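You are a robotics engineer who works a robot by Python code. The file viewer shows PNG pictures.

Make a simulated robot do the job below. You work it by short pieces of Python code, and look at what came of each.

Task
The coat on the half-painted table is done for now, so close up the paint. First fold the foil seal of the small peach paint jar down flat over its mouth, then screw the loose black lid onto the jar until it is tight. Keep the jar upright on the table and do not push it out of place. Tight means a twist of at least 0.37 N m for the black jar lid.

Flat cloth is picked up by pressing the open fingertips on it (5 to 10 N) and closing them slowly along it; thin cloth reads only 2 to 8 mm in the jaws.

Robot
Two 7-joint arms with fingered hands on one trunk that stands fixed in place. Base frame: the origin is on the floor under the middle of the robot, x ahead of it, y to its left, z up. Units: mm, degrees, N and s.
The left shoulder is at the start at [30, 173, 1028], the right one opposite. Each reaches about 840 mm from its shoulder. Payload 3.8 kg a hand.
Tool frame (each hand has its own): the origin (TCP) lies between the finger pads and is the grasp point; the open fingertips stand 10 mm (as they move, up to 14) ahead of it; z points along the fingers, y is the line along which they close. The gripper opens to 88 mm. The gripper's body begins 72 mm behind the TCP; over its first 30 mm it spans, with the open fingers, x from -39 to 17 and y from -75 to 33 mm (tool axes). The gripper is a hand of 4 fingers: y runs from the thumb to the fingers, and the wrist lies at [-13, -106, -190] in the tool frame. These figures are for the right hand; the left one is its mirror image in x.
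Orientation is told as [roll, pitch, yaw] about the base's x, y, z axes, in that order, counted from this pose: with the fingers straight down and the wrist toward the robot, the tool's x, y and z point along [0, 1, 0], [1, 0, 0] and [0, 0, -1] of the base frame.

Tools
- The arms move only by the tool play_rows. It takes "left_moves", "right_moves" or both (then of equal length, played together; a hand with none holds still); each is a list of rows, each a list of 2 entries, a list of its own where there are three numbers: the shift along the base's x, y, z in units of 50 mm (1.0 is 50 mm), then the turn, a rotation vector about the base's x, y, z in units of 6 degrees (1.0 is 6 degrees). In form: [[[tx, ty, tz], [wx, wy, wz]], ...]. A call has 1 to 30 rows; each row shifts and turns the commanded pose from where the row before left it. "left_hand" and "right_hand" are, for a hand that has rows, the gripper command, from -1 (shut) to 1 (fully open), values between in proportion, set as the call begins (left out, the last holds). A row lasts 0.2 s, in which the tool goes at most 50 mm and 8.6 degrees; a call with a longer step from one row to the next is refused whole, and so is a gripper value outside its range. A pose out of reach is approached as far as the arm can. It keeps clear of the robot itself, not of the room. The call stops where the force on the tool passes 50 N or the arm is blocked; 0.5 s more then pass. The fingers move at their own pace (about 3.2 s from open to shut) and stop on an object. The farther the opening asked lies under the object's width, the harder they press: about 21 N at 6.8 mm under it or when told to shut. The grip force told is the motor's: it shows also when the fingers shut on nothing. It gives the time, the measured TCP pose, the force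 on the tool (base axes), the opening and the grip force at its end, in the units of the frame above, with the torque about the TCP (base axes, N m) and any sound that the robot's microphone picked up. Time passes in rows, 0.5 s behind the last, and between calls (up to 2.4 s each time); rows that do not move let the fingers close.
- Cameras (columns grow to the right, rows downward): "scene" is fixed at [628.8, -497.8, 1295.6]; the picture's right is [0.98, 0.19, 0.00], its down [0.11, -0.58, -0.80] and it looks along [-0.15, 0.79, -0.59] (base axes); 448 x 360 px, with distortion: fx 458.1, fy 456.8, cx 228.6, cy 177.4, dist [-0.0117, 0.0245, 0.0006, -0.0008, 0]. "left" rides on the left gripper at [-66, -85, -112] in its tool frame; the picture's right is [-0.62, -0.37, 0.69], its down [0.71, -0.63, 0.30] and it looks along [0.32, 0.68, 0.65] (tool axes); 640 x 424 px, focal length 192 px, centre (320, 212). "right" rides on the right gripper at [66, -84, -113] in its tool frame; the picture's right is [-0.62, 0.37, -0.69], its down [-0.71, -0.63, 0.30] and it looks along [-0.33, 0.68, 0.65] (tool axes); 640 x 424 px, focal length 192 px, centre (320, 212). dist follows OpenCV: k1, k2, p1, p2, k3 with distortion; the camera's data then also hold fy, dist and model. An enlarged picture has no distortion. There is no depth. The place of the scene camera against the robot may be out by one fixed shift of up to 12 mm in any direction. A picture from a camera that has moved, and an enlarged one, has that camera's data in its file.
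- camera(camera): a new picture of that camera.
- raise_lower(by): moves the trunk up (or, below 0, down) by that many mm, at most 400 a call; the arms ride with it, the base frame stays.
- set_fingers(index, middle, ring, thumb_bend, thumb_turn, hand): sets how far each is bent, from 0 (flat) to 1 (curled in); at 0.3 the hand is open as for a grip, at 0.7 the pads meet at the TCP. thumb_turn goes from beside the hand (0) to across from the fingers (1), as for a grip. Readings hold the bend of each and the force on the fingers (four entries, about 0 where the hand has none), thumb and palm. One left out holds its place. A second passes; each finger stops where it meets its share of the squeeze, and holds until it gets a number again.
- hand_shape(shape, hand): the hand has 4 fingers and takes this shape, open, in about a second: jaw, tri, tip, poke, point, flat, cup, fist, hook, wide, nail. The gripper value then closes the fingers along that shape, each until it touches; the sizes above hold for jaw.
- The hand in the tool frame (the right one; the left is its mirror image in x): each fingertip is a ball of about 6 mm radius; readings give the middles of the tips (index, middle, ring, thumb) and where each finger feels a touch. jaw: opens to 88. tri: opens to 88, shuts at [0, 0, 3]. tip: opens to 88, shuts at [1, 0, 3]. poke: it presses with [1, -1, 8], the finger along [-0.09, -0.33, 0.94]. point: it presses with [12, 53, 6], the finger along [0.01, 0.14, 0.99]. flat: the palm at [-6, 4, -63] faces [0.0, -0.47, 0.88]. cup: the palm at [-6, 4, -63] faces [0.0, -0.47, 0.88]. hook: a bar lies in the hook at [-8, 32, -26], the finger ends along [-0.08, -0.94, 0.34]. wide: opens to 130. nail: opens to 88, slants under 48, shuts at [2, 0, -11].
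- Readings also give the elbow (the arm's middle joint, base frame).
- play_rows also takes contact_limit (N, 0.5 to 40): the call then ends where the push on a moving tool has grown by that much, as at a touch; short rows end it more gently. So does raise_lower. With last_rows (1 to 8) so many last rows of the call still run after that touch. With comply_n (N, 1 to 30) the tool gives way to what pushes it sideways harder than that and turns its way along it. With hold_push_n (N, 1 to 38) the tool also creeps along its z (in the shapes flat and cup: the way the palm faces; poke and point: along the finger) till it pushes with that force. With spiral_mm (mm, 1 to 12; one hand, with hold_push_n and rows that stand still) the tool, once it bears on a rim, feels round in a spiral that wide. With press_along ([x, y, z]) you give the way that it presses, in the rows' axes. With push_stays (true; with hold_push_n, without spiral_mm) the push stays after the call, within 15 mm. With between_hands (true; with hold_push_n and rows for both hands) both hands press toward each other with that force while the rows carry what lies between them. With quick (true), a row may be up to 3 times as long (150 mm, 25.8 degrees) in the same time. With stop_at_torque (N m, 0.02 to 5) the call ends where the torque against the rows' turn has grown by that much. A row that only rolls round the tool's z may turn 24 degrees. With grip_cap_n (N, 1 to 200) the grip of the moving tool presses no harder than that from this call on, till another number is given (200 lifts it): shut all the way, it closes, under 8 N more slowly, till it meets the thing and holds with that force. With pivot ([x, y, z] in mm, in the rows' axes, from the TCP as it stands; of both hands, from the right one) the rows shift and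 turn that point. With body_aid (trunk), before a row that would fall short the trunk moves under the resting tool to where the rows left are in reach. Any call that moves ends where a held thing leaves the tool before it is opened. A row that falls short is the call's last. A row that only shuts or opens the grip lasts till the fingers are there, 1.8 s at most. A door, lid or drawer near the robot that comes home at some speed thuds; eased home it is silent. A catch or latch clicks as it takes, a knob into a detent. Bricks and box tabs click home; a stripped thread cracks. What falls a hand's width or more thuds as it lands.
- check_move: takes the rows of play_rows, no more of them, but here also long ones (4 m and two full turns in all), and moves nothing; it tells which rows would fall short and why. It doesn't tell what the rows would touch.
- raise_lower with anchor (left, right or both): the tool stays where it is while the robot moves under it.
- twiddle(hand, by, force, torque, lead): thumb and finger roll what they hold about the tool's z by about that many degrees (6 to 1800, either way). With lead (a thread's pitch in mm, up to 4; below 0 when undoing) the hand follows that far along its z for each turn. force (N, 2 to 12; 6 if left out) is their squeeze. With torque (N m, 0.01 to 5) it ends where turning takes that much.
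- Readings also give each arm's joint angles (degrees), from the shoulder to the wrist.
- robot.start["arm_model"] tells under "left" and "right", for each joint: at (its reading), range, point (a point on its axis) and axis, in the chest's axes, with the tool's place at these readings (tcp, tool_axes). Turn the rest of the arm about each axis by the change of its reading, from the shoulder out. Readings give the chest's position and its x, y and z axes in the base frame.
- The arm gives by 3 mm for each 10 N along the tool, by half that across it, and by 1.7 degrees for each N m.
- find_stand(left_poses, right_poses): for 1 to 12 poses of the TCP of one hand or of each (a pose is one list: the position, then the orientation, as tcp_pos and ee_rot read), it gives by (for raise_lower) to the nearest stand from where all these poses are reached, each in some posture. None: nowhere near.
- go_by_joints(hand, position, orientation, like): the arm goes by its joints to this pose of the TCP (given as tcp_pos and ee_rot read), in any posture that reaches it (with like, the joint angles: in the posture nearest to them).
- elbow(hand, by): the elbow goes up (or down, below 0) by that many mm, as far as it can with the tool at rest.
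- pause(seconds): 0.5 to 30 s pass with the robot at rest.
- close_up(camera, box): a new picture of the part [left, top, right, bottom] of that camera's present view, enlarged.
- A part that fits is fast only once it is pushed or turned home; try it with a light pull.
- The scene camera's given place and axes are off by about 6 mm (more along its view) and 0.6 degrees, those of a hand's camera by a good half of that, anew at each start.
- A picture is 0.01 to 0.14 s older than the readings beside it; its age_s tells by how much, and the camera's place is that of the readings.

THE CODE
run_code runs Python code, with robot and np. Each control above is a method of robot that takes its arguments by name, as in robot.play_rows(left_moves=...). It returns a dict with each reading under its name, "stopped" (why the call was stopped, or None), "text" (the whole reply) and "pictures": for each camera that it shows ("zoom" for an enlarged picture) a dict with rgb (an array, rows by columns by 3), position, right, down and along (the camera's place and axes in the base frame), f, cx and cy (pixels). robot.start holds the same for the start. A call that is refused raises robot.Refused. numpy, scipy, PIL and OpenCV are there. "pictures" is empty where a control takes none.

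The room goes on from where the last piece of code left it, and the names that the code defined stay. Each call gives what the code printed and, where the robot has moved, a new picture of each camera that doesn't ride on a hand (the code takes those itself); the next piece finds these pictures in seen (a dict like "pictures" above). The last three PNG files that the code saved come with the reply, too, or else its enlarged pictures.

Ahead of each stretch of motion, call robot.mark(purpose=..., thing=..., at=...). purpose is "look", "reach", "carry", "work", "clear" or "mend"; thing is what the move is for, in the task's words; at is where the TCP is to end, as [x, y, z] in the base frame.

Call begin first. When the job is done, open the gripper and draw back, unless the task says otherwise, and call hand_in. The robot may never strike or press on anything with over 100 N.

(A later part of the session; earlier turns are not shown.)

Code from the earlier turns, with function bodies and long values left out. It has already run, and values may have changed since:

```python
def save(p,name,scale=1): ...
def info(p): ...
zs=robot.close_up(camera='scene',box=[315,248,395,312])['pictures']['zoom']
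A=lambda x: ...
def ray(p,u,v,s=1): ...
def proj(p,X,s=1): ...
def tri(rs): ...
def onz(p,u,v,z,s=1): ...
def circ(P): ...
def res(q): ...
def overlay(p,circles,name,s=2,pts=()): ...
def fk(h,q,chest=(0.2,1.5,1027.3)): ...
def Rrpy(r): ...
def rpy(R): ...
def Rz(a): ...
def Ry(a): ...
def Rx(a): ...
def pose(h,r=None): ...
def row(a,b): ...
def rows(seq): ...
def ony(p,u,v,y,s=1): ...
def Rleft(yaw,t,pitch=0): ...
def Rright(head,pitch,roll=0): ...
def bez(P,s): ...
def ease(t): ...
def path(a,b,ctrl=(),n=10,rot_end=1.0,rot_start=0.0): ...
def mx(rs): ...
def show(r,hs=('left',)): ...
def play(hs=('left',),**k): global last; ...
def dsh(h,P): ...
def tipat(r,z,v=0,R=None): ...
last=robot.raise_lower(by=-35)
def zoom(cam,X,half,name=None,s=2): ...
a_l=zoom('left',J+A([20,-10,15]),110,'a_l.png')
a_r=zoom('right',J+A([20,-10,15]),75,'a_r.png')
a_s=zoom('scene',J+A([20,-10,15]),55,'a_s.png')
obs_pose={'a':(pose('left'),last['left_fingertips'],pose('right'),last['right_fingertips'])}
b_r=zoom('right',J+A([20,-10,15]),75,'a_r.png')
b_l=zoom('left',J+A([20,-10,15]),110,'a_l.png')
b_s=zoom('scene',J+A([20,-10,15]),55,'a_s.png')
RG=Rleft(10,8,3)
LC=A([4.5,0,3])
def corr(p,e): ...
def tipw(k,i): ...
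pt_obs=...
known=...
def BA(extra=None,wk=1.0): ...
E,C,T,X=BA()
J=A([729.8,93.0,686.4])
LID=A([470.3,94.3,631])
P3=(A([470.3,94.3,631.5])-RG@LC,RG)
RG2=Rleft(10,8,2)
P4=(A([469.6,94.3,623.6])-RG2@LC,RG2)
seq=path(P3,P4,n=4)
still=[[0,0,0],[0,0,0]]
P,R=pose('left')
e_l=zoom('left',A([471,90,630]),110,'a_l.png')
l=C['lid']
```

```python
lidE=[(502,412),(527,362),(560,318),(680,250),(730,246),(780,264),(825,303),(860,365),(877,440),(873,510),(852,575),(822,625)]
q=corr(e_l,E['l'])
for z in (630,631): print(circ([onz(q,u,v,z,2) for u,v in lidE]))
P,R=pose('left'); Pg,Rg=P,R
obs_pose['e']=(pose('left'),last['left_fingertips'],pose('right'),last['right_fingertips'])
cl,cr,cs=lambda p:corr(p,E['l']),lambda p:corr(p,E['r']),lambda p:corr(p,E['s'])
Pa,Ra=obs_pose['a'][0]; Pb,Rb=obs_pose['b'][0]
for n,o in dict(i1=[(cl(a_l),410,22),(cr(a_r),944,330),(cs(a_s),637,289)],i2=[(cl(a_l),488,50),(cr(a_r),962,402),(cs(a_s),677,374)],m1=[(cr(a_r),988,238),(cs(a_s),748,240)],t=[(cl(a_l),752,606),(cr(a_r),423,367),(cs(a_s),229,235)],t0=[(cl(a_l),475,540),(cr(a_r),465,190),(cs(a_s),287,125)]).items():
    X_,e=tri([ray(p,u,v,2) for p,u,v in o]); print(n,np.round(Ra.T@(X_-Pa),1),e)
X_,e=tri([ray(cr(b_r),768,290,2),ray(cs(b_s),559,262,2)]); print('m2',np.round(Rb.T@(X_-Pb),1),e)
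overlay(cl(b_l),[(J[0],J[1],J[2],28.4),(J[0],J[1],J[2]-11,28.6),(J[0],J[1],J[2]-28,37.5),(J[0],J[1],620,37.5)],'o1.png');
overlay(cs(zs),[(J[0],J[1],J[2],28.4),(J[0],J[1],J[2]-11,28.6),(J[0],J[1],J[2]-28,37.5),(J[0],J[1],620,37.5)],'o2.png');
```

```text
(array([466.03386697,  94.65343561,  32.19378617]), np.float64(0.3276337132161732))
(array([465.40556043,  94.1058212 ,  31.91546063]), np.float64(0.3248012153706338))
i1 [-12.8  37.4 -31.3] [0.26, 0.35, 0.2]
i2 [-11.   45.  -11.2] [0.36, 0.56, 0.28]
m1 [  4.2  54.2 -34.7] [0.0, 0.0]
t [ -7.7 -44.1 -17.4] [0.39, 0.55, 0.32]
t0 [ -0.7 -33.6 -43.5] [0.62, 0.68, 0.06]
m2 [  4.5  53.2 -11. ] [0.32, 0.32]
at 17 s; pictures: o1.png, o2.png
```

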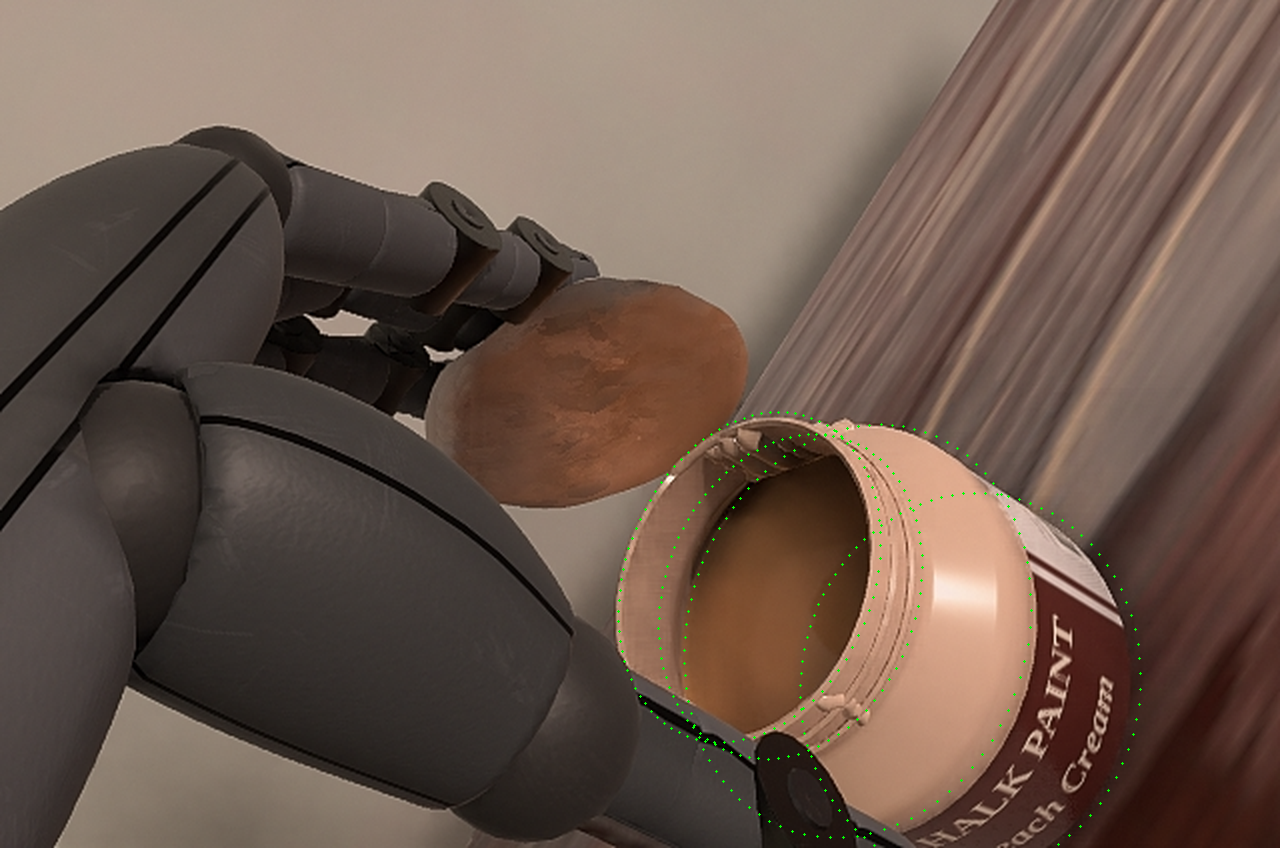

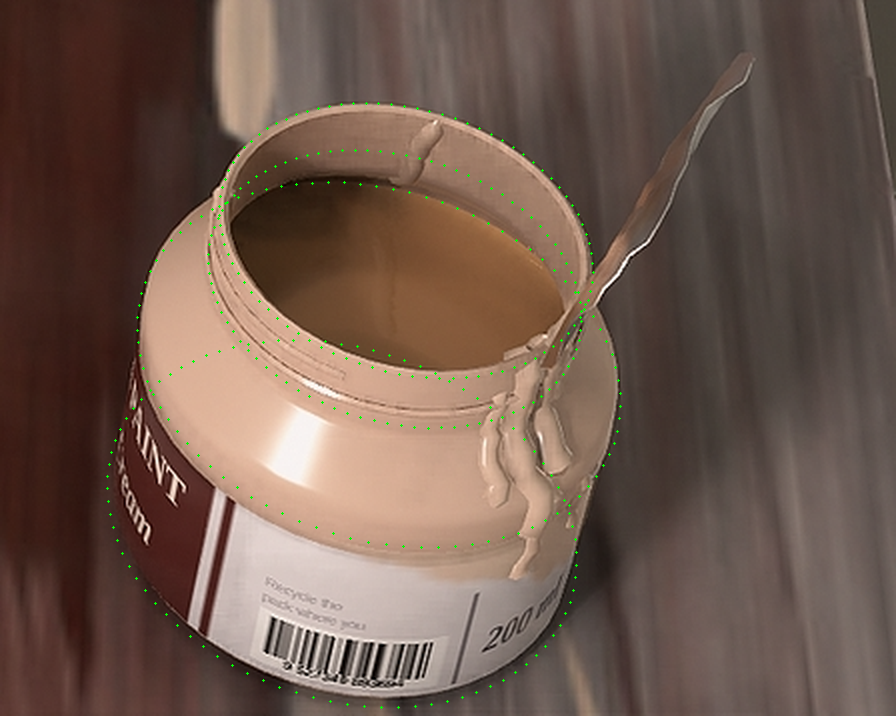

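```python
def chain(pts,n=5):
    out=[]
    for a,b in zip(pts[:-1],pts[1:]): out+=[A(a)+(A(b)-A(a))*s for s in np.linspace(0,1,n)]
    return out
def spheres(h,P,half=44):
    k=(50-half)
    parts={'thumb':chain([(0,-half,2,7),(0,-44+.55*k,-17,8),(0,-35+.2*k,-43.5,9.5),(0,-28.5,-63,14),(0,-27,-78,11)]),
     'index':chain([(5,half-1,3,6),(5,45-.7*k,-11,6.5),(6,37.4-.2*k,-31,7.5),(10,24,-68,8)]),
     'middle':chain([(-9,half,3,6),(-10,53-.7*k,-11,6.5),(-10,54-.3*k,-35,7.5),(-10,28,-72,8)]),
     'ring':chain([(-23,half,0,6),(-24,50-.7*k,-13,6.5),(-26,48-.3*k,-35,7.5),(-30,24,-72,8)]),
     'palm':sum([chain([(x,15,-77,13),(x,-5,-83,16),(x*.6-4,-35,-105,18)]) for x in (4,-10,-24)],[]),
     'wrist':chain([(-13,-50,-120,36),(-13,-80,-157,36),(-13,-106,-190,48)]),
     'cam':[A((71,-94,-130,23))]+chain([(60,-85,-130,7),(15,-60,-125,7)])}
    out={}
    for n,S in parts.items():
        S=A(S).copy()
        if h=='left': S[:,0]*=-1
        S[:,:3]=S[:,:3]@P[1].T+P[0]; out[n]=S
    return out
def clearance(PL,PR,hl=44,hr=41):
    a=spheres('left',PL,hl); b=spheres('right',PR,hr); out=[]
    for n,S in a.items():
        for m,Q in b.items():
            out.append((round(float((np.linalg.norm(S[:,None,:3]-Q[None,:,:3],axis=2)-S[:,None,3]-Q[None,:,3]).min()),1),n,m))
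    return sorted(out)[:2]
LIDT=Rg.T@(A([466.1,94.9,630.5])-Pg); print('lid top centre in tool',LIDT)
def rpose(head,pitch,roll,depth=7,z=648,side=-1):
    R=Rright(head,pitch,roll); return (A([J[0],J[1],z])-Rz(head)@A([depth,-side,0]),R)
def lpose(yaw,ztop,c=None):
    c=J if c is None else c
    R=Rz(yaw-10.1)@Rg; return (A([c[0],c[1],ztop])-R@LIDT,R)
for cfg in ((55,20,4),(60,20,4),(60,18,4),(64,20,4)):
    PR=rpose(*cfg); print(cfg,dsh('right',PR),{n:round((S[:,2]-S[:,3]).min()-618) for n,S in spheres('right',PR).items()})
    for yaw in (38,25,10,-5,-17): print('   ',yaw,dsh('left',lpose(yaw,688)),clearance(lpose(yaw,688),PR))
```

```text
lid top centre in tool [ 4.91534961 -1.9150926  -3.21741489]
(55, 20, 4) 610 {'thumb': 19, 'index': 30, 'middle': 17, 'ring': 5, 'palm': 20, 'wrist': 20, 'cam': 76}
    38 616 [(14.2, 'thumb', 'thumb'), (19.0, 'thumb', 'palm')]
    25 605 [(10.6, 'thumb', 'thumb'), (23.2, 'thumb', 'palm')]
    10 601 [(10.5, 'thumb', 'thumb'), (28.0, 'index', 'index')]
    -5 607 [(12.5, 'thumb', 'thumb'), (22.1, 'index', 'index')]
    -17 617 [(15.6, 'thumb', 'thumb'), (18.9, 'index', 'index')]
(60, 20, 4) 613 {'thumb': 19, 'index': 30, 'middle': 17, 'ring': 5, 'palm': 20, 'wrist': 20, 'cam': 76}
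    38 616 [(12.5, 'thumb', 'thumb'), (20.3, 'thumb', 'palm')]
    25 605 [(10.1, 'thumb', 'thumb'), (25.7, 'thumb', 'palm')]
    10 601 [(10.7, 'thumb', 'thumb'), (25.8, 'index', 'index')]
    -5 607 [(13.7, 'thumb', 'thumb'), (20.7, 'index', 'index')]
    -17 617 [(17.1, 'thumb', 'thumb'), (17.6, 'index', 'index')]
(60, 18, 4) 615 {'thumb': 19, 'index': 31, 'middle': 17, 'ring': 5, 'palm': 17, 'wrist': 15, 'cam': 72}
    38 616 [(13.9, 'thumb', 'thumb'), (21.6, 'thumb', 'palm')]
    25 605 [(11.5, 'thumb', 'thumb'), (26.9, 'thumb', 'palm')]
    10 601 [(11.9, 'thumb', 'thumb'), (25.8, 'index', 'index')]
    -5 607 [(14.7, 'thumb', 'thumb'), (20.6, 'index', 'index')]
    -17 617 [(17.8, 'index', 'index'), (17.8, 'thumb', 'thumb')]
(64, 20, 4) 617 {'thumb': 19, 'index': 30, 'middle': 17, 'ring': 5, 'palm': 20, 'wrist': 20, 'cam': 76}
    38 616 [(11.3, 'thumb', 'thumb'), (21.6, 'thumb', 'palm')]
    25 605 [(10.0, 'thumb', 'thumb'), (27.9, 'thumb', 'palm')]
    10 601 [(11.3, 'thumb', 'thumb'), (24.2, 'index', 'index')]
    -5 607 [(14.8, 'thumb', 'thumb'), (19.7, 'index', 'index')]
    -17 617 [(16.5, 'index', 'index'), (18.2, 'thumb', 'thumb')]
at 17 s; pictures: none, as the robot has not moved
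```

```python
PRg=rpose(55,20,4,depth=6); PRpre=(PRg[0]+PRg[1]@A([0,0,-42]),PRg[1])
PLh=lpose(36,720)
PL=pose('left'); PR=pose('right'); n=18
sl=path(PL,PLh,[PL[0]+A([0,0,110]),PLh[0]+A([-70,15,40])],n=14,rot_start=0.15); sl+= [sl[-1]]*(n-14)
sr=path(PR,PRpre,[PRpre[0]+PRg[1]@A([0,0,-90])+A([0,0,15])],n=n,rot_end=0.95)
rl,rr=rows(sl),rows(sr); print(mx(rl),mx(rr))
print([clearance(a,b,36,50)[0] for a,b in zip(sl,sr)])
print([round(min((S[:,2]-S[:,3]).min() for S in spheres('right',b,50).values())-618) for b in sr])
print([np.round(p+R@LIDT).tolist() for p,R in sl[:15]])
c=robot.check_move(left_moves=rl,right_moves=rr); print(c['text'])
```

```text
(np.float64(38.1), np.float64(3.2)) (np.float64(33.9), np.float64(6.6))
[(252.1, 'cam', 'thumb'), (246.4, 'cam', 'thumb'), (230.8, 'cam', 'thumb'), (208.1, 'cam', 'thumb'), (176.5, 'cam', 'cam'), (133.3, 'cam', 'cam'), (87.7, 'cam', 'cam'), (44.5, 'cam', 'cam'), (14.7, 'cam', 'cam'), (15.4, 'cam', 'cam'), (37.6, 'cam', 'cam'), (44.3, 'wrist', 'cam'), (50.2, 'wrist', 'cam'), (56.6, 'wrist', 'cam'), (55.1, 'thumb', 'index'), (54.1, 'thumb', 'index'), (53.2, 'thumb', 'index'), (52.5, 'thumb', 'index'), (52.1, 'thumb', 'index')]
[280, 277, 266, 250, 230, 207, 183, 159, 135, 114, 94, 75, 59, 46, 36, 29, 24, 21, 20]
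[[466.0, 95.0, 630.0], [466.0, 95.0, 635.0], [468.0, 95.0, 648.0], [474.0, 95.0, 666.0], [487.0, 96.0, 685.0], [508.0, 97.0, 704.0], [537.0, 99.0, 720.0], [572.0, 100.0, 732.0], [609.0, 101.0, 738.0], [645.0, 100.0, 739.0], [676.0, 99.0, 737.0], [701.0, 97.0, 732.0], [717.0, 95.0, 726.0], [727.0, 94.0, 722.0], [730.0, 93.0, 720.0]]
every row is in reach
left fingertips at the last pose, as now bent (base frame): [[764.0, 105.0, 718.0], [757.0, 118.0, 716.0], [746.0, 127.0, 717.0], [707.0, 68.0, 715.0]]
right fingertips at the last pose, as now bent (base frame): [[747.0, 31.0, 670.0], [746.0, 27.0, 657.0], [743.0, 20.0, 645.0], [663.0, 84.0, 660.0]]
at 17 s; pictures: scene
```

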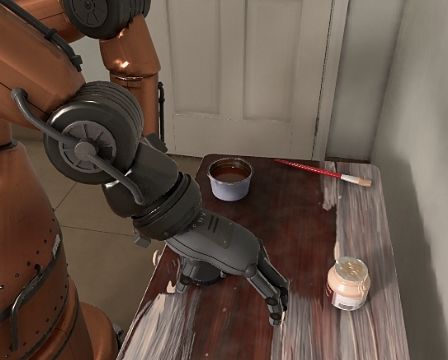

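```python
sl=path(PL,PLh,[PL[0]+A([0,0,110]),PLh[0]+A([-70,25,40])],n=14,rot_start=0.25); sl+= [sl[-1]]*7
sr=[PR]*3+path(PR,PRpre,[PRpre[0]+PRg[1]@A([0,0,-100])+A([0,0,5])],n=18,rot_end=0.95)
rl,rr=rows(sl),rows(sr); print(mx(rl),mx(rr))
cs_=[clearance(a,b,36,50)[0] for a,b in zip(sl,sr)]; print(min(cs_))
c=robot.check_move(left_moves=rl,right_moves=rr); print(c['text'])
if min(cs_)[0]>35 and 'every row' in c['text']:
    robot.mark(purpose='carry',thing='black lid to the peach paint jar',at=np.round(lpose(36,692)[0]).tolist())
    play(hs=('left','right'),left_moves=rl,right_moves=rr)
    obs_pose['f']=(pose('left'),last['left_fingertips'],pose('right'),last['right_fingertips'])
    print(PLh[0],PRpre[0],rpy(PLh[1]),rpy(PRpre[1]))
    f_l=zoom('left',J+A([0,0,10]),110,'a_l.png')
    f_r=zoom('right',J+A([0,0,-10]),130,'a_r.png')
    f_s=zoom('scene',J+A([-10,-10,0]),60,'a_s.png')
```

```text
(np.float64(38.1), np.float64(3.7)) (np.float64(33.7), np.float64(6.6))
(51.0, 'wrist', 'cam')
every row is in reach
left fingertips at the last pose, as now bent (base frame): [[764.0, 105.0, 718.0], [757.0, 118.0, 716.0], [746.0, 127.0, 717.0], [707.0, 68.0, 715.0]]
right fingertips at the last pose, as now bent (base frame): [[747.0, 31.0, 670.0], [746.0, 27.0, 657.0], [743.0, 20.0, 645.0], [663.0, 84.0, 660.0]]
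t 22.1 stopped None {}
  left {'tcp_pos': [734.7, 90.2, 720.2], 'ee_rot': [-8.2, -2.0, 35.8], 'ft_force': [-0.4, 0.1, -0.3], 'wrist_torque': [0.01, 0.01, -0.02], 'grip_width': 55.7, 'grasp_force': 20.6, 'shape': 'jaw', 'bend': [0.46, 0.44, 0.48, 0.45, 1.0], 'finger forces': [11.9, 6.5, 3.5, 0.1, 21.3, 0.1], 'fingertips': [[-5.0, 31.7, 4.0], [9.2, 34.1, 3.4], [22.0, 29.8, 0.0], [1.2, -36.3, 3.3]], 'touch': [[-5.1, 29.1, 3.2], [8.4, 31.6, 2.5], [20.6, 27.0, 0.0], [1.9, -32.5, 0.9]], 'joint angles': [-25.9, 98.0, -76.0, 38.5, 42.6, 35.2, 44.6]}
  right {'tcp_pos': [703.6, 54.3, 661.9], 'ee_rot': [69.8, -3.5, -33.5], 'ft_force': [0.4, 0.6, 0.1], 'wrist_torque': [0.02, 0.05, -0.01], 'grip_width': 87.8, 'grasp_force': 0.1, 'shape': 'jaw', 'bend': [0.3, 0.3, 0.3, 0.3, 0.97], 'finger forces': [0.0, 0.0, 0.1, 0.0, 0.0, 0.0], 'fingertips': [[5.3, 48.9, 1.9], [-8.6, 50.0, 2.7], [-23.5, 50.2, -0.3], [-0.2, -49.9, 0.9]], 'joint angles': [0.7, 95.1, 7.8, 58.6, -13.5, -44.2, 52.6]}
[734.54904632  89.85889207 717.6       ] [704.54030055  55.18196378 662.36484602] [-8.4 -1.9 36. ] [ 69.9550465   -3.75841271 -33.62995364]
at 22 s; pictures: scene, a_l.png, a_r.png, a_s.png
```

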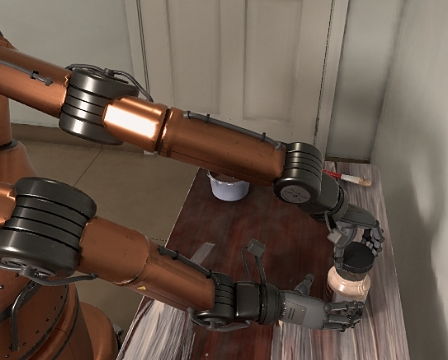

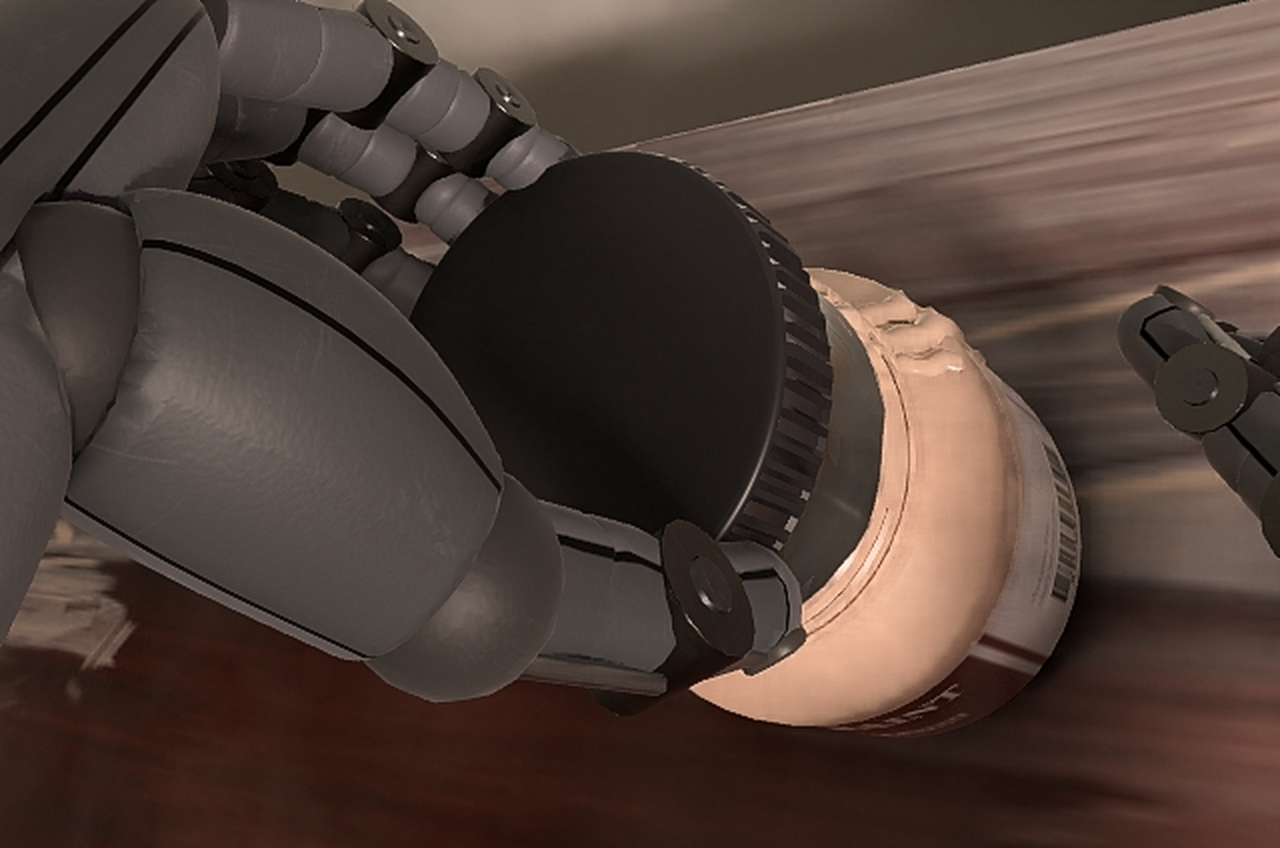

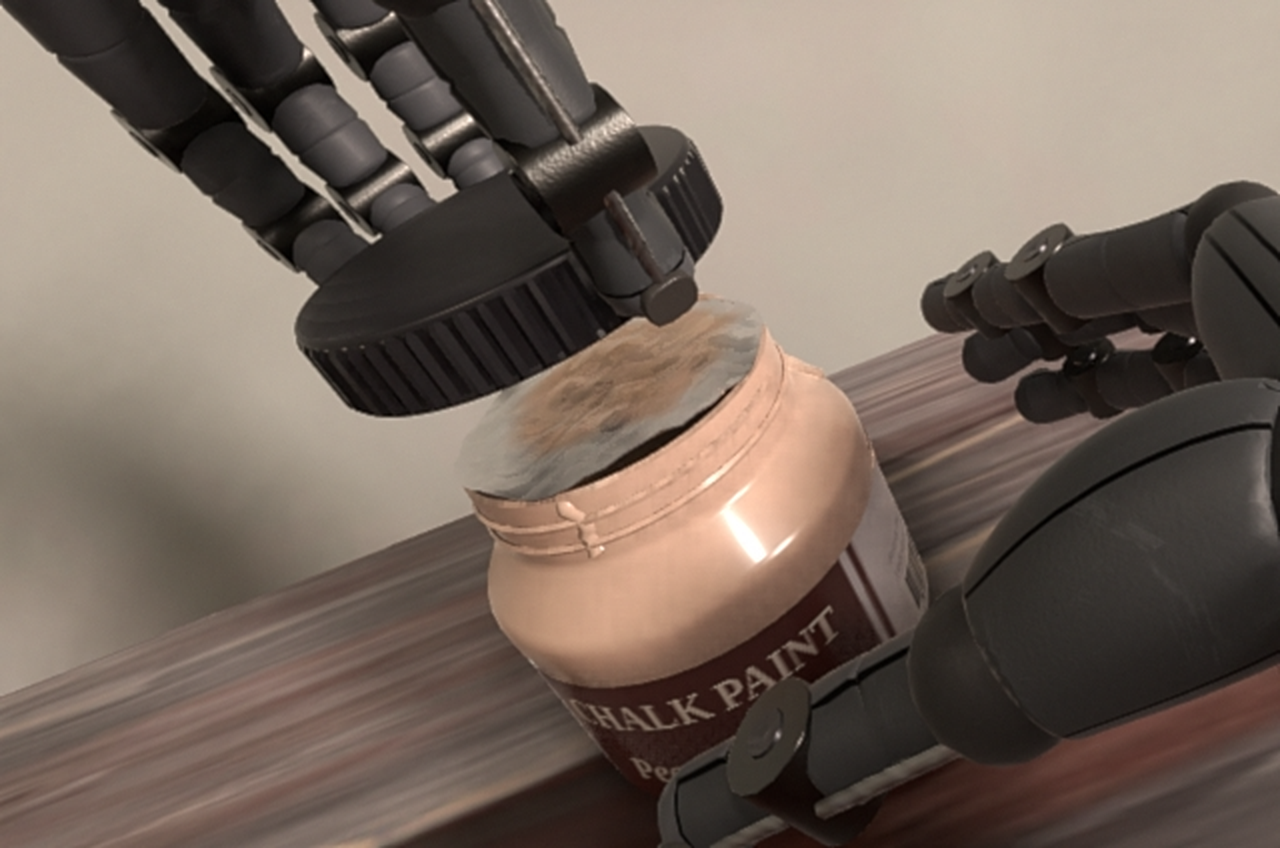

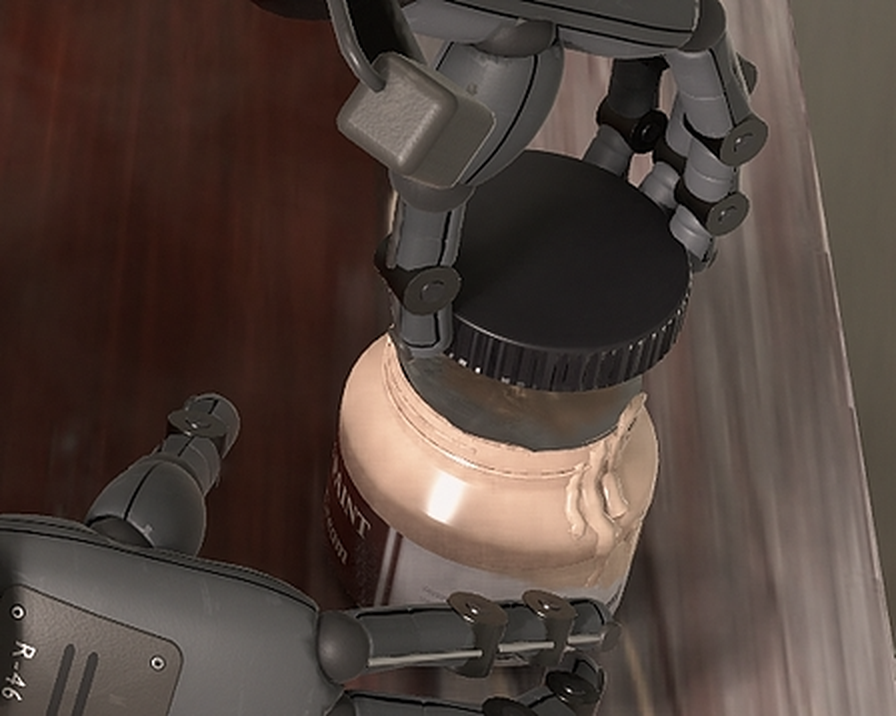

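```python
def tipr(k,i):
    (P,R),t=obs_pose[k][2:]; return P+R@A(t[i])
pt_obs['drip'].append(('r',f_r,567,508))
known+=[('r',f_r,948,303,tipr('f',0),1.2),('r',f_r,989,357,tipr('f',1),1.2),('r',f_r,1039,398,tipr('f',2),1.2),('r',f_r,703,820,tipr('f',3),1.5),('l',f_l,1155,328,tipr('f',0),1.2),('s',f_s,211,422,tipr('f',3),1.5),('s',f_s,594,622,tipr('f',0),1.2)]
E,C,T,X=BA()
j=C['jar']; P,R=pose('left'); lt=P+R@LIDT; print(lt)
cc=[j,(j[0],j[1],j[2]-29,37.2),(*lt,32.4),(lt[0],lt[1],lt[2]-13,32.4)]
for p,c_,n in ((f_l,'l','o1.png'),(f_r,'r','o2.png'),(f_s,'s','o3.png')): overlay(corr(p,E[c_]),cc,n,pts=[tipr('f',i) for i in range(4)])
```

```text
rms 0.55 {'l': [-4.39, 0.26, 2.47, -0.14, 0.33, 0.08], 'r': [1.88, -1.72, -3.12, 0.1, -0.1, -0.38], 's': [-2.65, 0.52, 18.17, 0.19, 0.07, 0.03]} {'jar': [729.6, 92.6, 685.8, 28.4], 'lid': [469.9, 93.8, 630.7, 32.4]} 617.8 {'foil': [759.1, 79.1, 713.5], 'drip': [701.3, 98.0, 684.3], 'drip2': [735.0, 119.1, 684.9], 'fc': [729.7, 93.6, 685.8], 'T1': [529.3, 70.1, 617.8], 'T2': [519.8, 18.8, 617.9], 'T3': [468.9, 175.8, 617.8]}
[729.96307769  93.34783318 722.61510109]
at 22 s; pictures: o1.png, o2.png, o3.png
```

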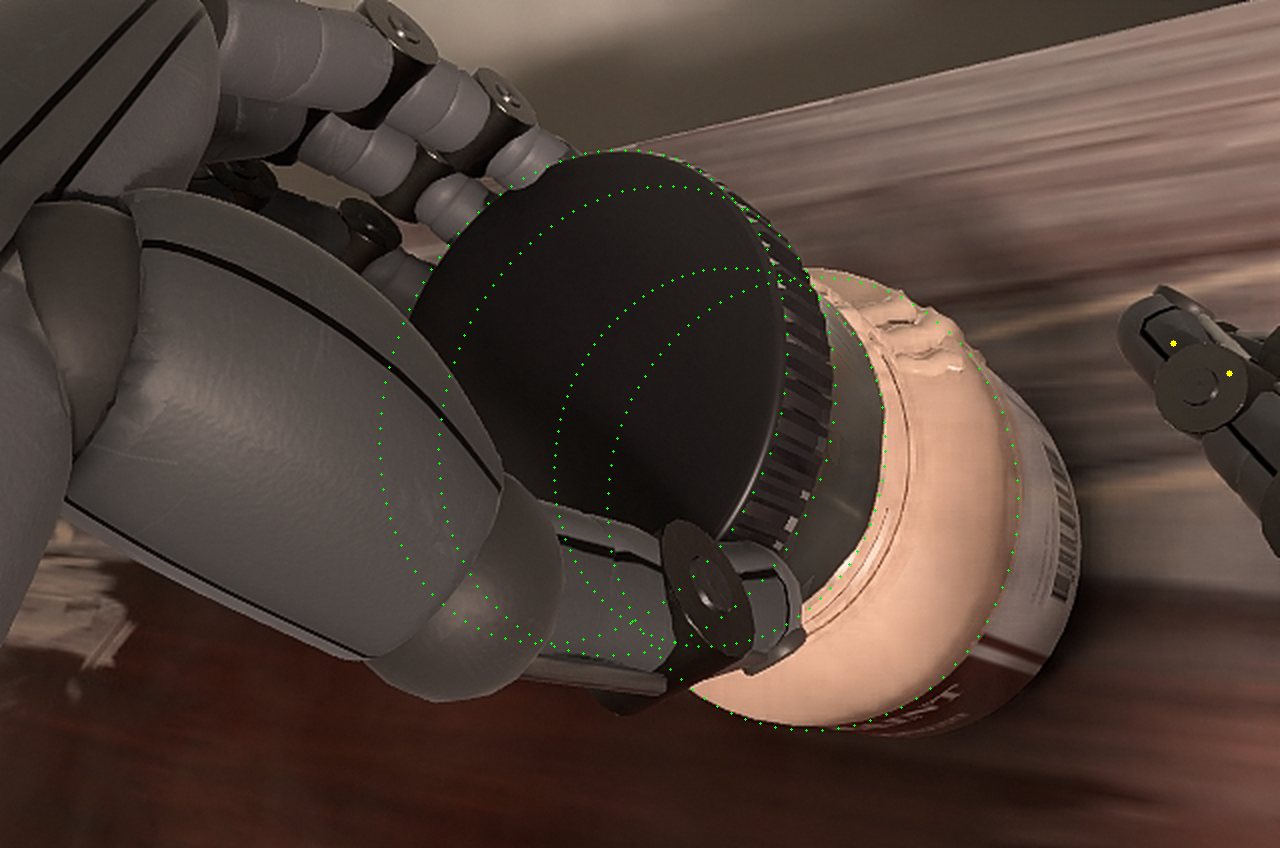

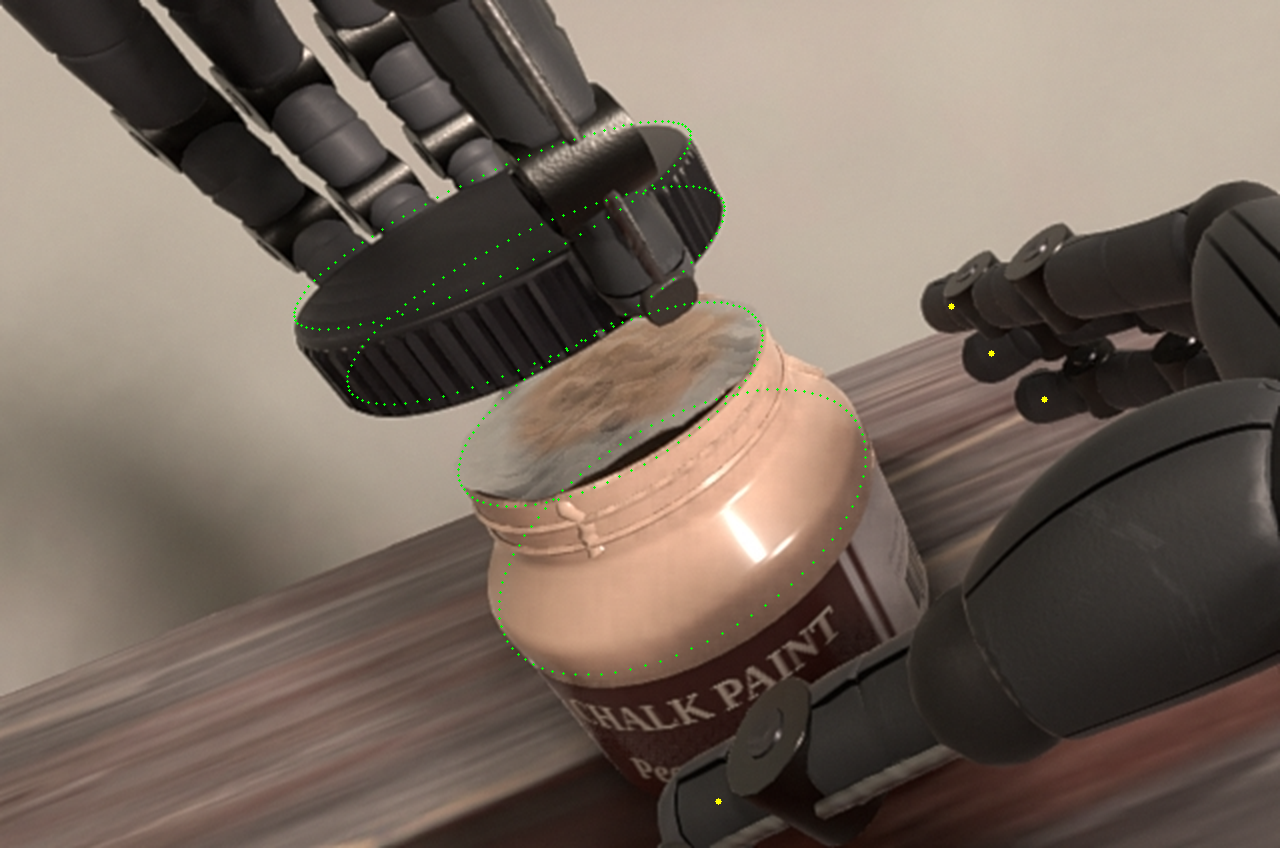

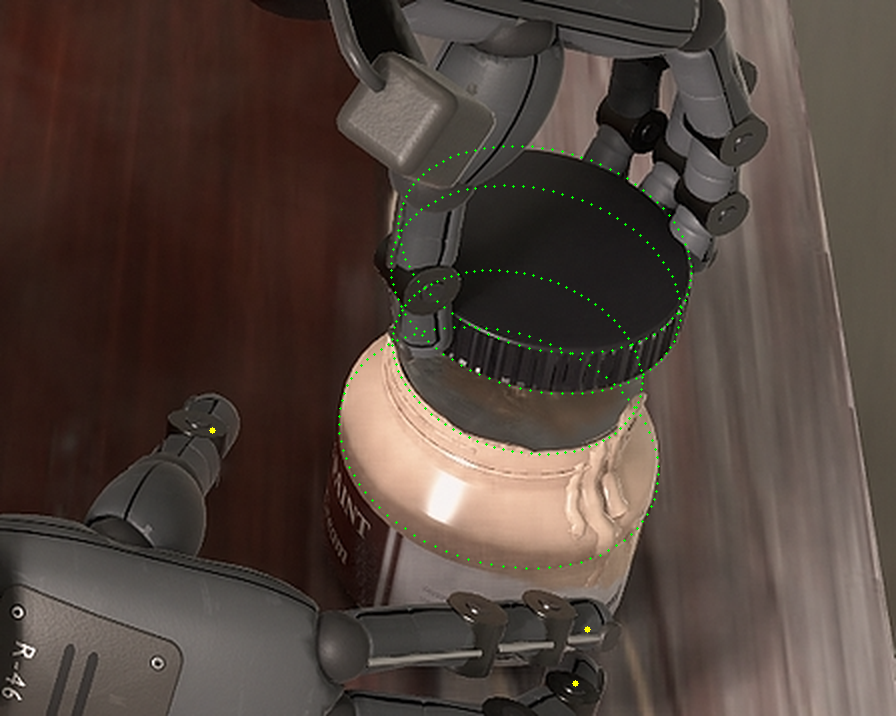

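```python
J=A([729.7,92.8,686.0]); PRg=rpose(55,20,4,depth=5.5)
robot.mark(purpose='reach',thing='peach paint jar',at=np.round(PRg[0]).tolist())
play(hs=('right',),right_moves=rows(path(pose('right'),PRg,n=6)))
print(PRg[0])
P,R=pose('right'); tp=[P+R@A(t) for t in last['right_fingertips']]; print(np.round(tp,1),[round(np.linalg.norm((t-J)[:2]),1) for t in tp])
if last['stopped'] is None and max(last['right_finger forces'])<0.6 and np.linalg.norm(P-PRg[0])<2.5:
    play(hs=('right','left'),right_moves=[still]*4,right_hand=-1)
    P,R=pose('right'); tp=[P+R@A(t) for t in last['right_fingertips']]; print(np.round(tp,1),[round(np.linalg.norm((t-J)[:2]),1) for t in tp])
def look(tag,cc,hs=(110,110,50)):
    out={}
    for cam,c_,h in zip(('left','right','scene'),'lrs',hs):
        out[c_]=corr(zoom(cam,J+A([0,0,-8]),h),E[c_]); overlay(out[c_],cc,f'o_{c_}.png')
    views[tag]=out; obs_pose[tag]=(pose('left'),last['left_fingertips'],pose('right'),last['right_fingertips'])
views={}
P,R=pose('left'); lt=P+R@LIDT
look('g',[j,(j[0],j[1],j[2]-29,37.2)])
```

```text
t 23.6 stopped None {}
  right {'tcp_pos': [728.0, 88.4, 649.9], 'ee_rot': [70.2, -3.9, -34.1], 'ft_force': [0.3, 0.3, -0.3], 'wrist_torque': [0.02, -0.03, 0.02], 'grip_width': 87.8, 'grasp_force': 0.0, 'shape': 'jaw', 'bend': [0.3, 0.3, 0.3, 0.3, 0.97], 'finger forces': [0.0, 0.0, 0.1, 0.0, 0.1, 0.0], 'fingertips': [[5.3, 48.9, 1.9], [-8.6, 50.0, 2.7], [-23.5, 50.2, -0.3], [-0.2, -49.9, 0.9]], 'joint angles': [-3.4, 106.3, 9.0, 36.5, -12.4, -34.2, 53.2]}
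[727.36448164  87.72108732 648.        ]
[[770.2  64.2 657.6]
 [769.6  59.8 644.3]
 [766.1  52.7 631.4]
 [687.2 116.9 646. ]] [np.float64(49.6), np.float64(51.8), np.float64(54.2), np.float64(48.8)]
t 25.9 stopped None {}
  right {'tcp_pos': [727.9, 88.3, 650.1], 'ee_rot': [70.2, -4.1, -34.0], 'ft_force': [1.3, 0.5, 0.5], 'mean force': [-0.16, 0.06, -0.04], 'wrist_torque': [-0.03, -0.01, 0.02], 'grip_width': 66.5, 'grasp_force': 21.4, 'shape': 'jaw', 'bend': [0.4, 0.4, 0.44, 0.41, 0.99], 'finger forces': [11.6, 5.3, 3.3, 0.0, 20.7, 0.0], 'fingertips': [[4.9, 37.8, 3.5], [-10.0, 38.3, 3.2], [-22.6, 35.9, -0.7], [0.2, -39.6, 3.0]], 'touch': [[5.5, 36.7, -0.2], [-8.2, 34.6, 2.6], [-23.3, 31.6, 1.8], [0.0, -36.6, 2.6]], 'joint angles': [-3.4, 106.3, 9.0, 36.7, -12.3, -34.3, 53.1]}
  left {'tcp_pos': [734.7, 90.3, 720.3], 'ee_rot': [-8.2, -2.0, 35.8], 'ft_force': [-0.3, 0.1, -0.1], 'mean force': [0.05, 0.07, 0.06], 'wrist_torque': [-0.01, 0.06, 0.01], 'grip_width': 55.2, 'grasp_force': 20.8, 'shape': 'jaw', 'bend': [0.46, 0.45, 0.49, 0.46, 0.99], 'finger forces': [12.8, 6.8, 3.0, 0.0, 21.7, 0.0], 'fingertips': [[-5.0, 31.7, 4.0], [9.2, 34.1, 3.4], [22.0, 29.8, 0.0], [0.2, -35.9, 2.1]], 'touch': [[-5.7, 29.0, 2.5], [8.5, 30.5, 3.0], [19.8, 26.9, 0.4], [-0.2, -32.8, 0.6]], 'joint angles': [-25.9, 98.0, -76.0, 38.5, 42.6, 35.2, 44.6]}
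[[761.7  71.5 656.2]
 [760.   66.2 642.4]
 [754.2  60.5 631.7]
 [696.8 112.8 646.4]] [np.float64(38.5), np.float64(40.3), np.float64(40.5), np.float64(38.5)]
at 26 s; pictures: scene, o_l.png, o_r.png, o_s.png
```

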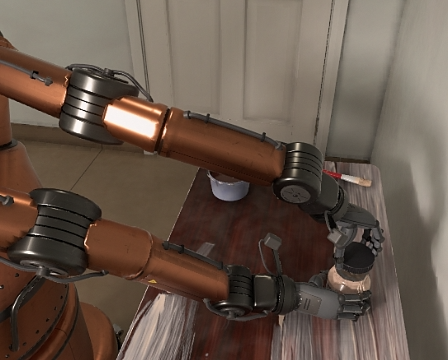

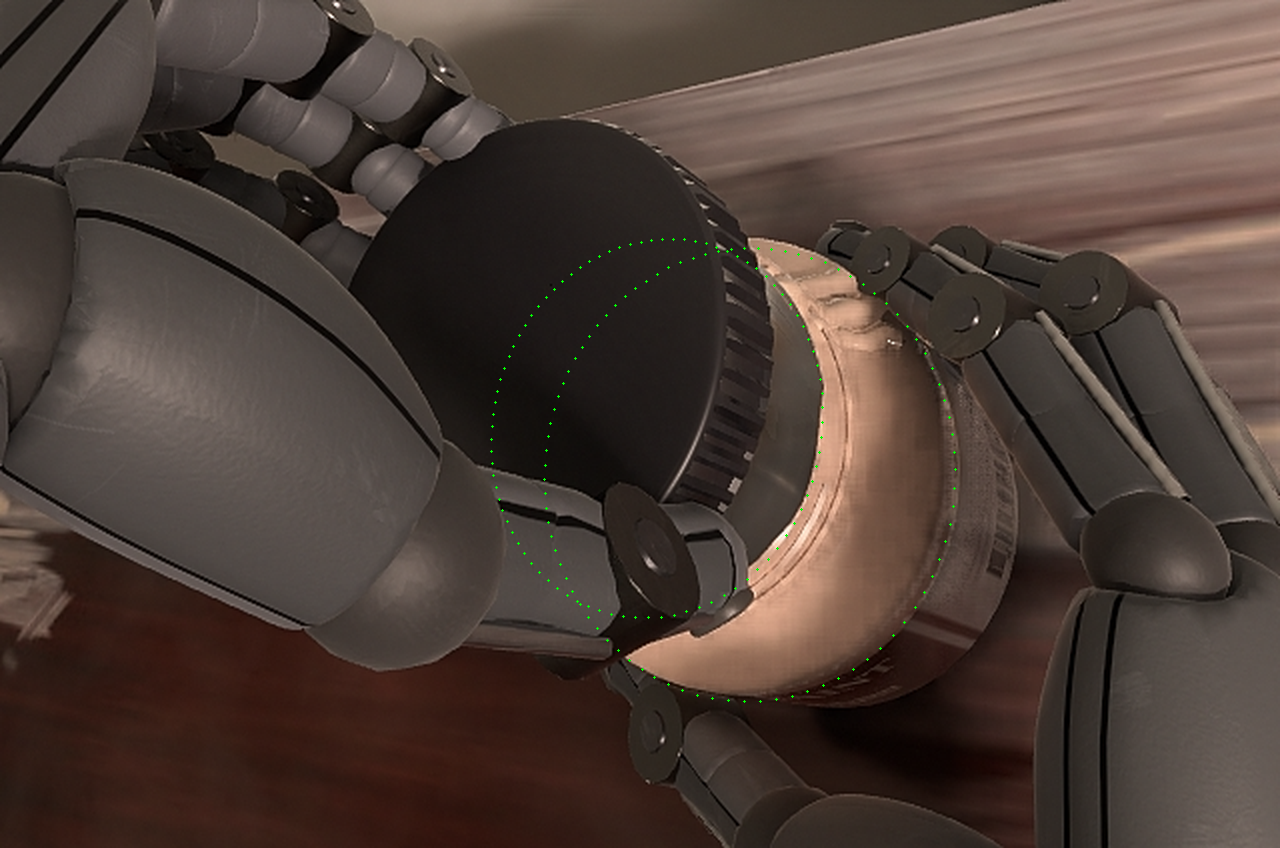

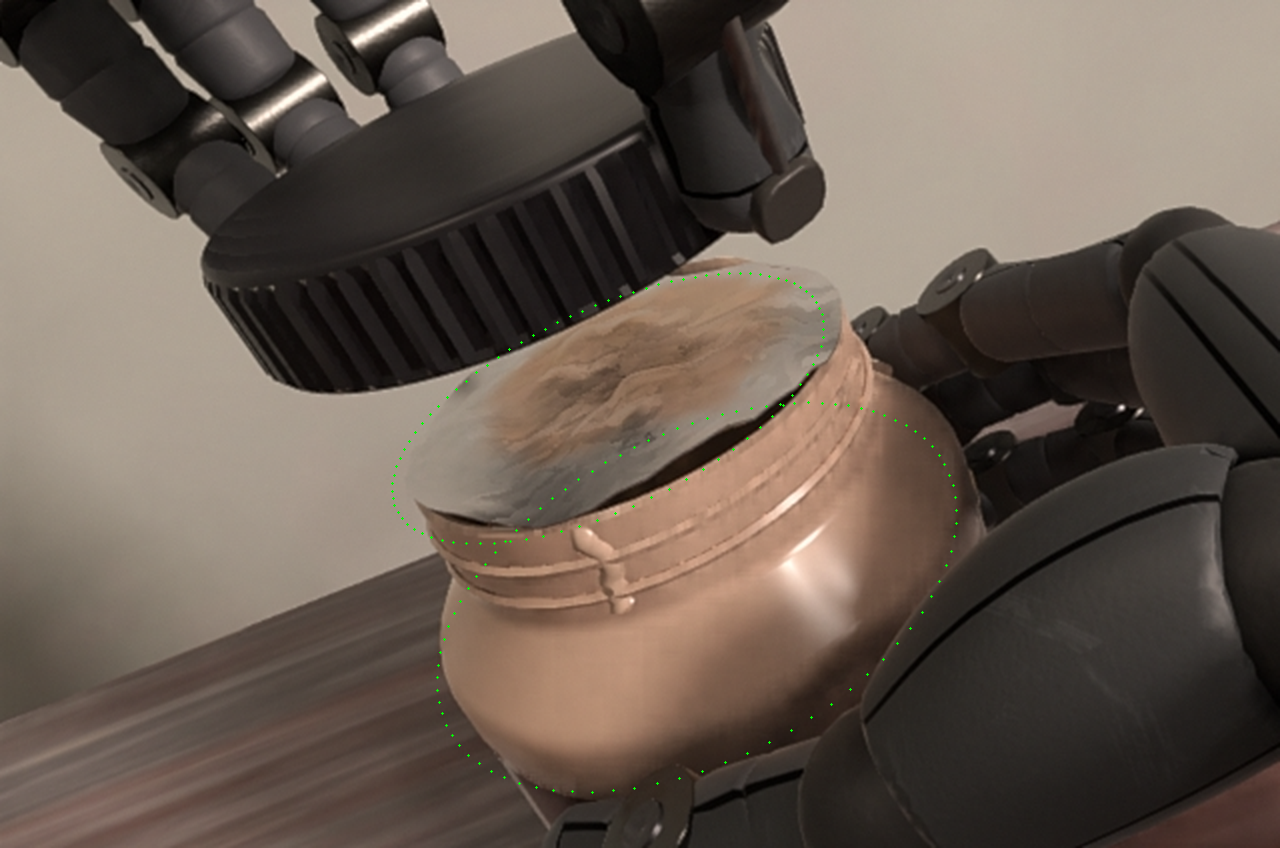

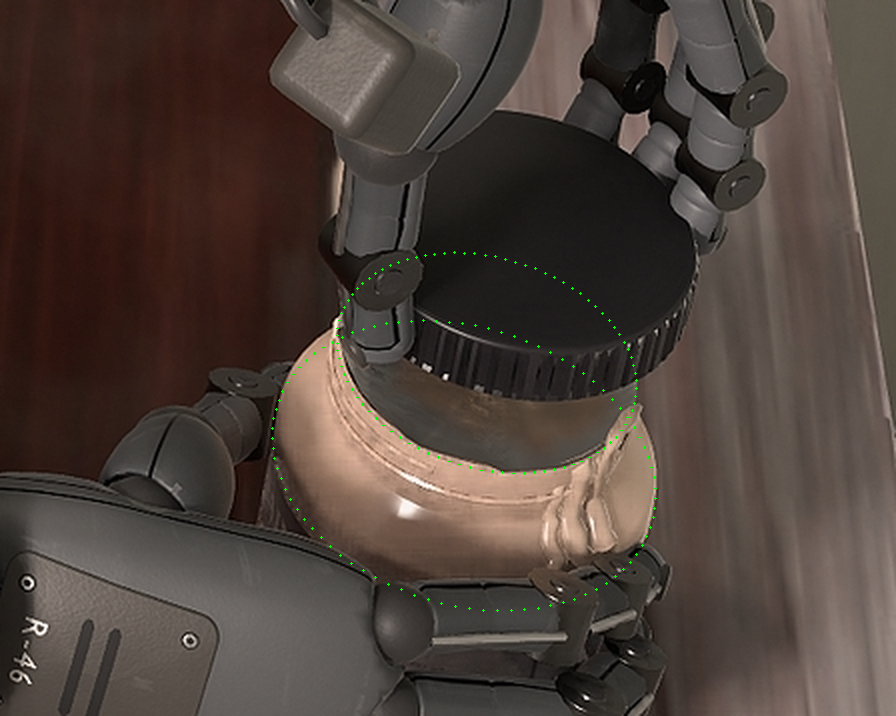

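```python
robot.mark(purpose='carry',thing='black lid onto the peach paint jar',at=np.round(lpose(36,692)[0]).tolist())
play(left_moves=rows(path(pose('left'),lpose(36,703),n=4)))
P,R=pose('left'); lt=P+R@LIDT; print(lt)
look('h',[j,(*lt,32.4),(lt[0],lt[1],lt[2]-13,32.4)],hs=(90,90,36))
```

```text
t 27.2 stopped None {}
  left {'tcp_pos': [734.9, 91.2, 700.0], 'ee_rot': [-8.5, -1.7, 36.3], 'ft_force': [-0.5, 0.3, -0.1], 'wrist_torque': [0.0, -0.02, -0.01], 'grip_width': 54.9, 'grasp_force': 20.7, 'shape': 'jaw', 'bend': [0.47, 0.45, 0.49, 0.46, 0.99], 'finger forces': [12.9, 6.8, 3.1, 0.1, 21.9, 0.0], 'fingertips': [[-5.0, 31.7, 4.0], [9.2, 34.1, 3.4], [22.0, 29.8, 0.0], [-0.2, -37.3, 3.0]], 'touch': [[-4.8, 28.3, 2.7], [8.5, 30.2, 2.3], [20.4, 27.0, 0.7], [0.8, -33.7, 0.7]], 'joint angles': [-24.2, 100.1, -76.4, 36.0, 42.2, 34.7, 47.2]}
[730.13901416  94.32478993 702.39764504]
at 27 s; pictures: scene, o_l.png, o_r.png, o_s.png
```

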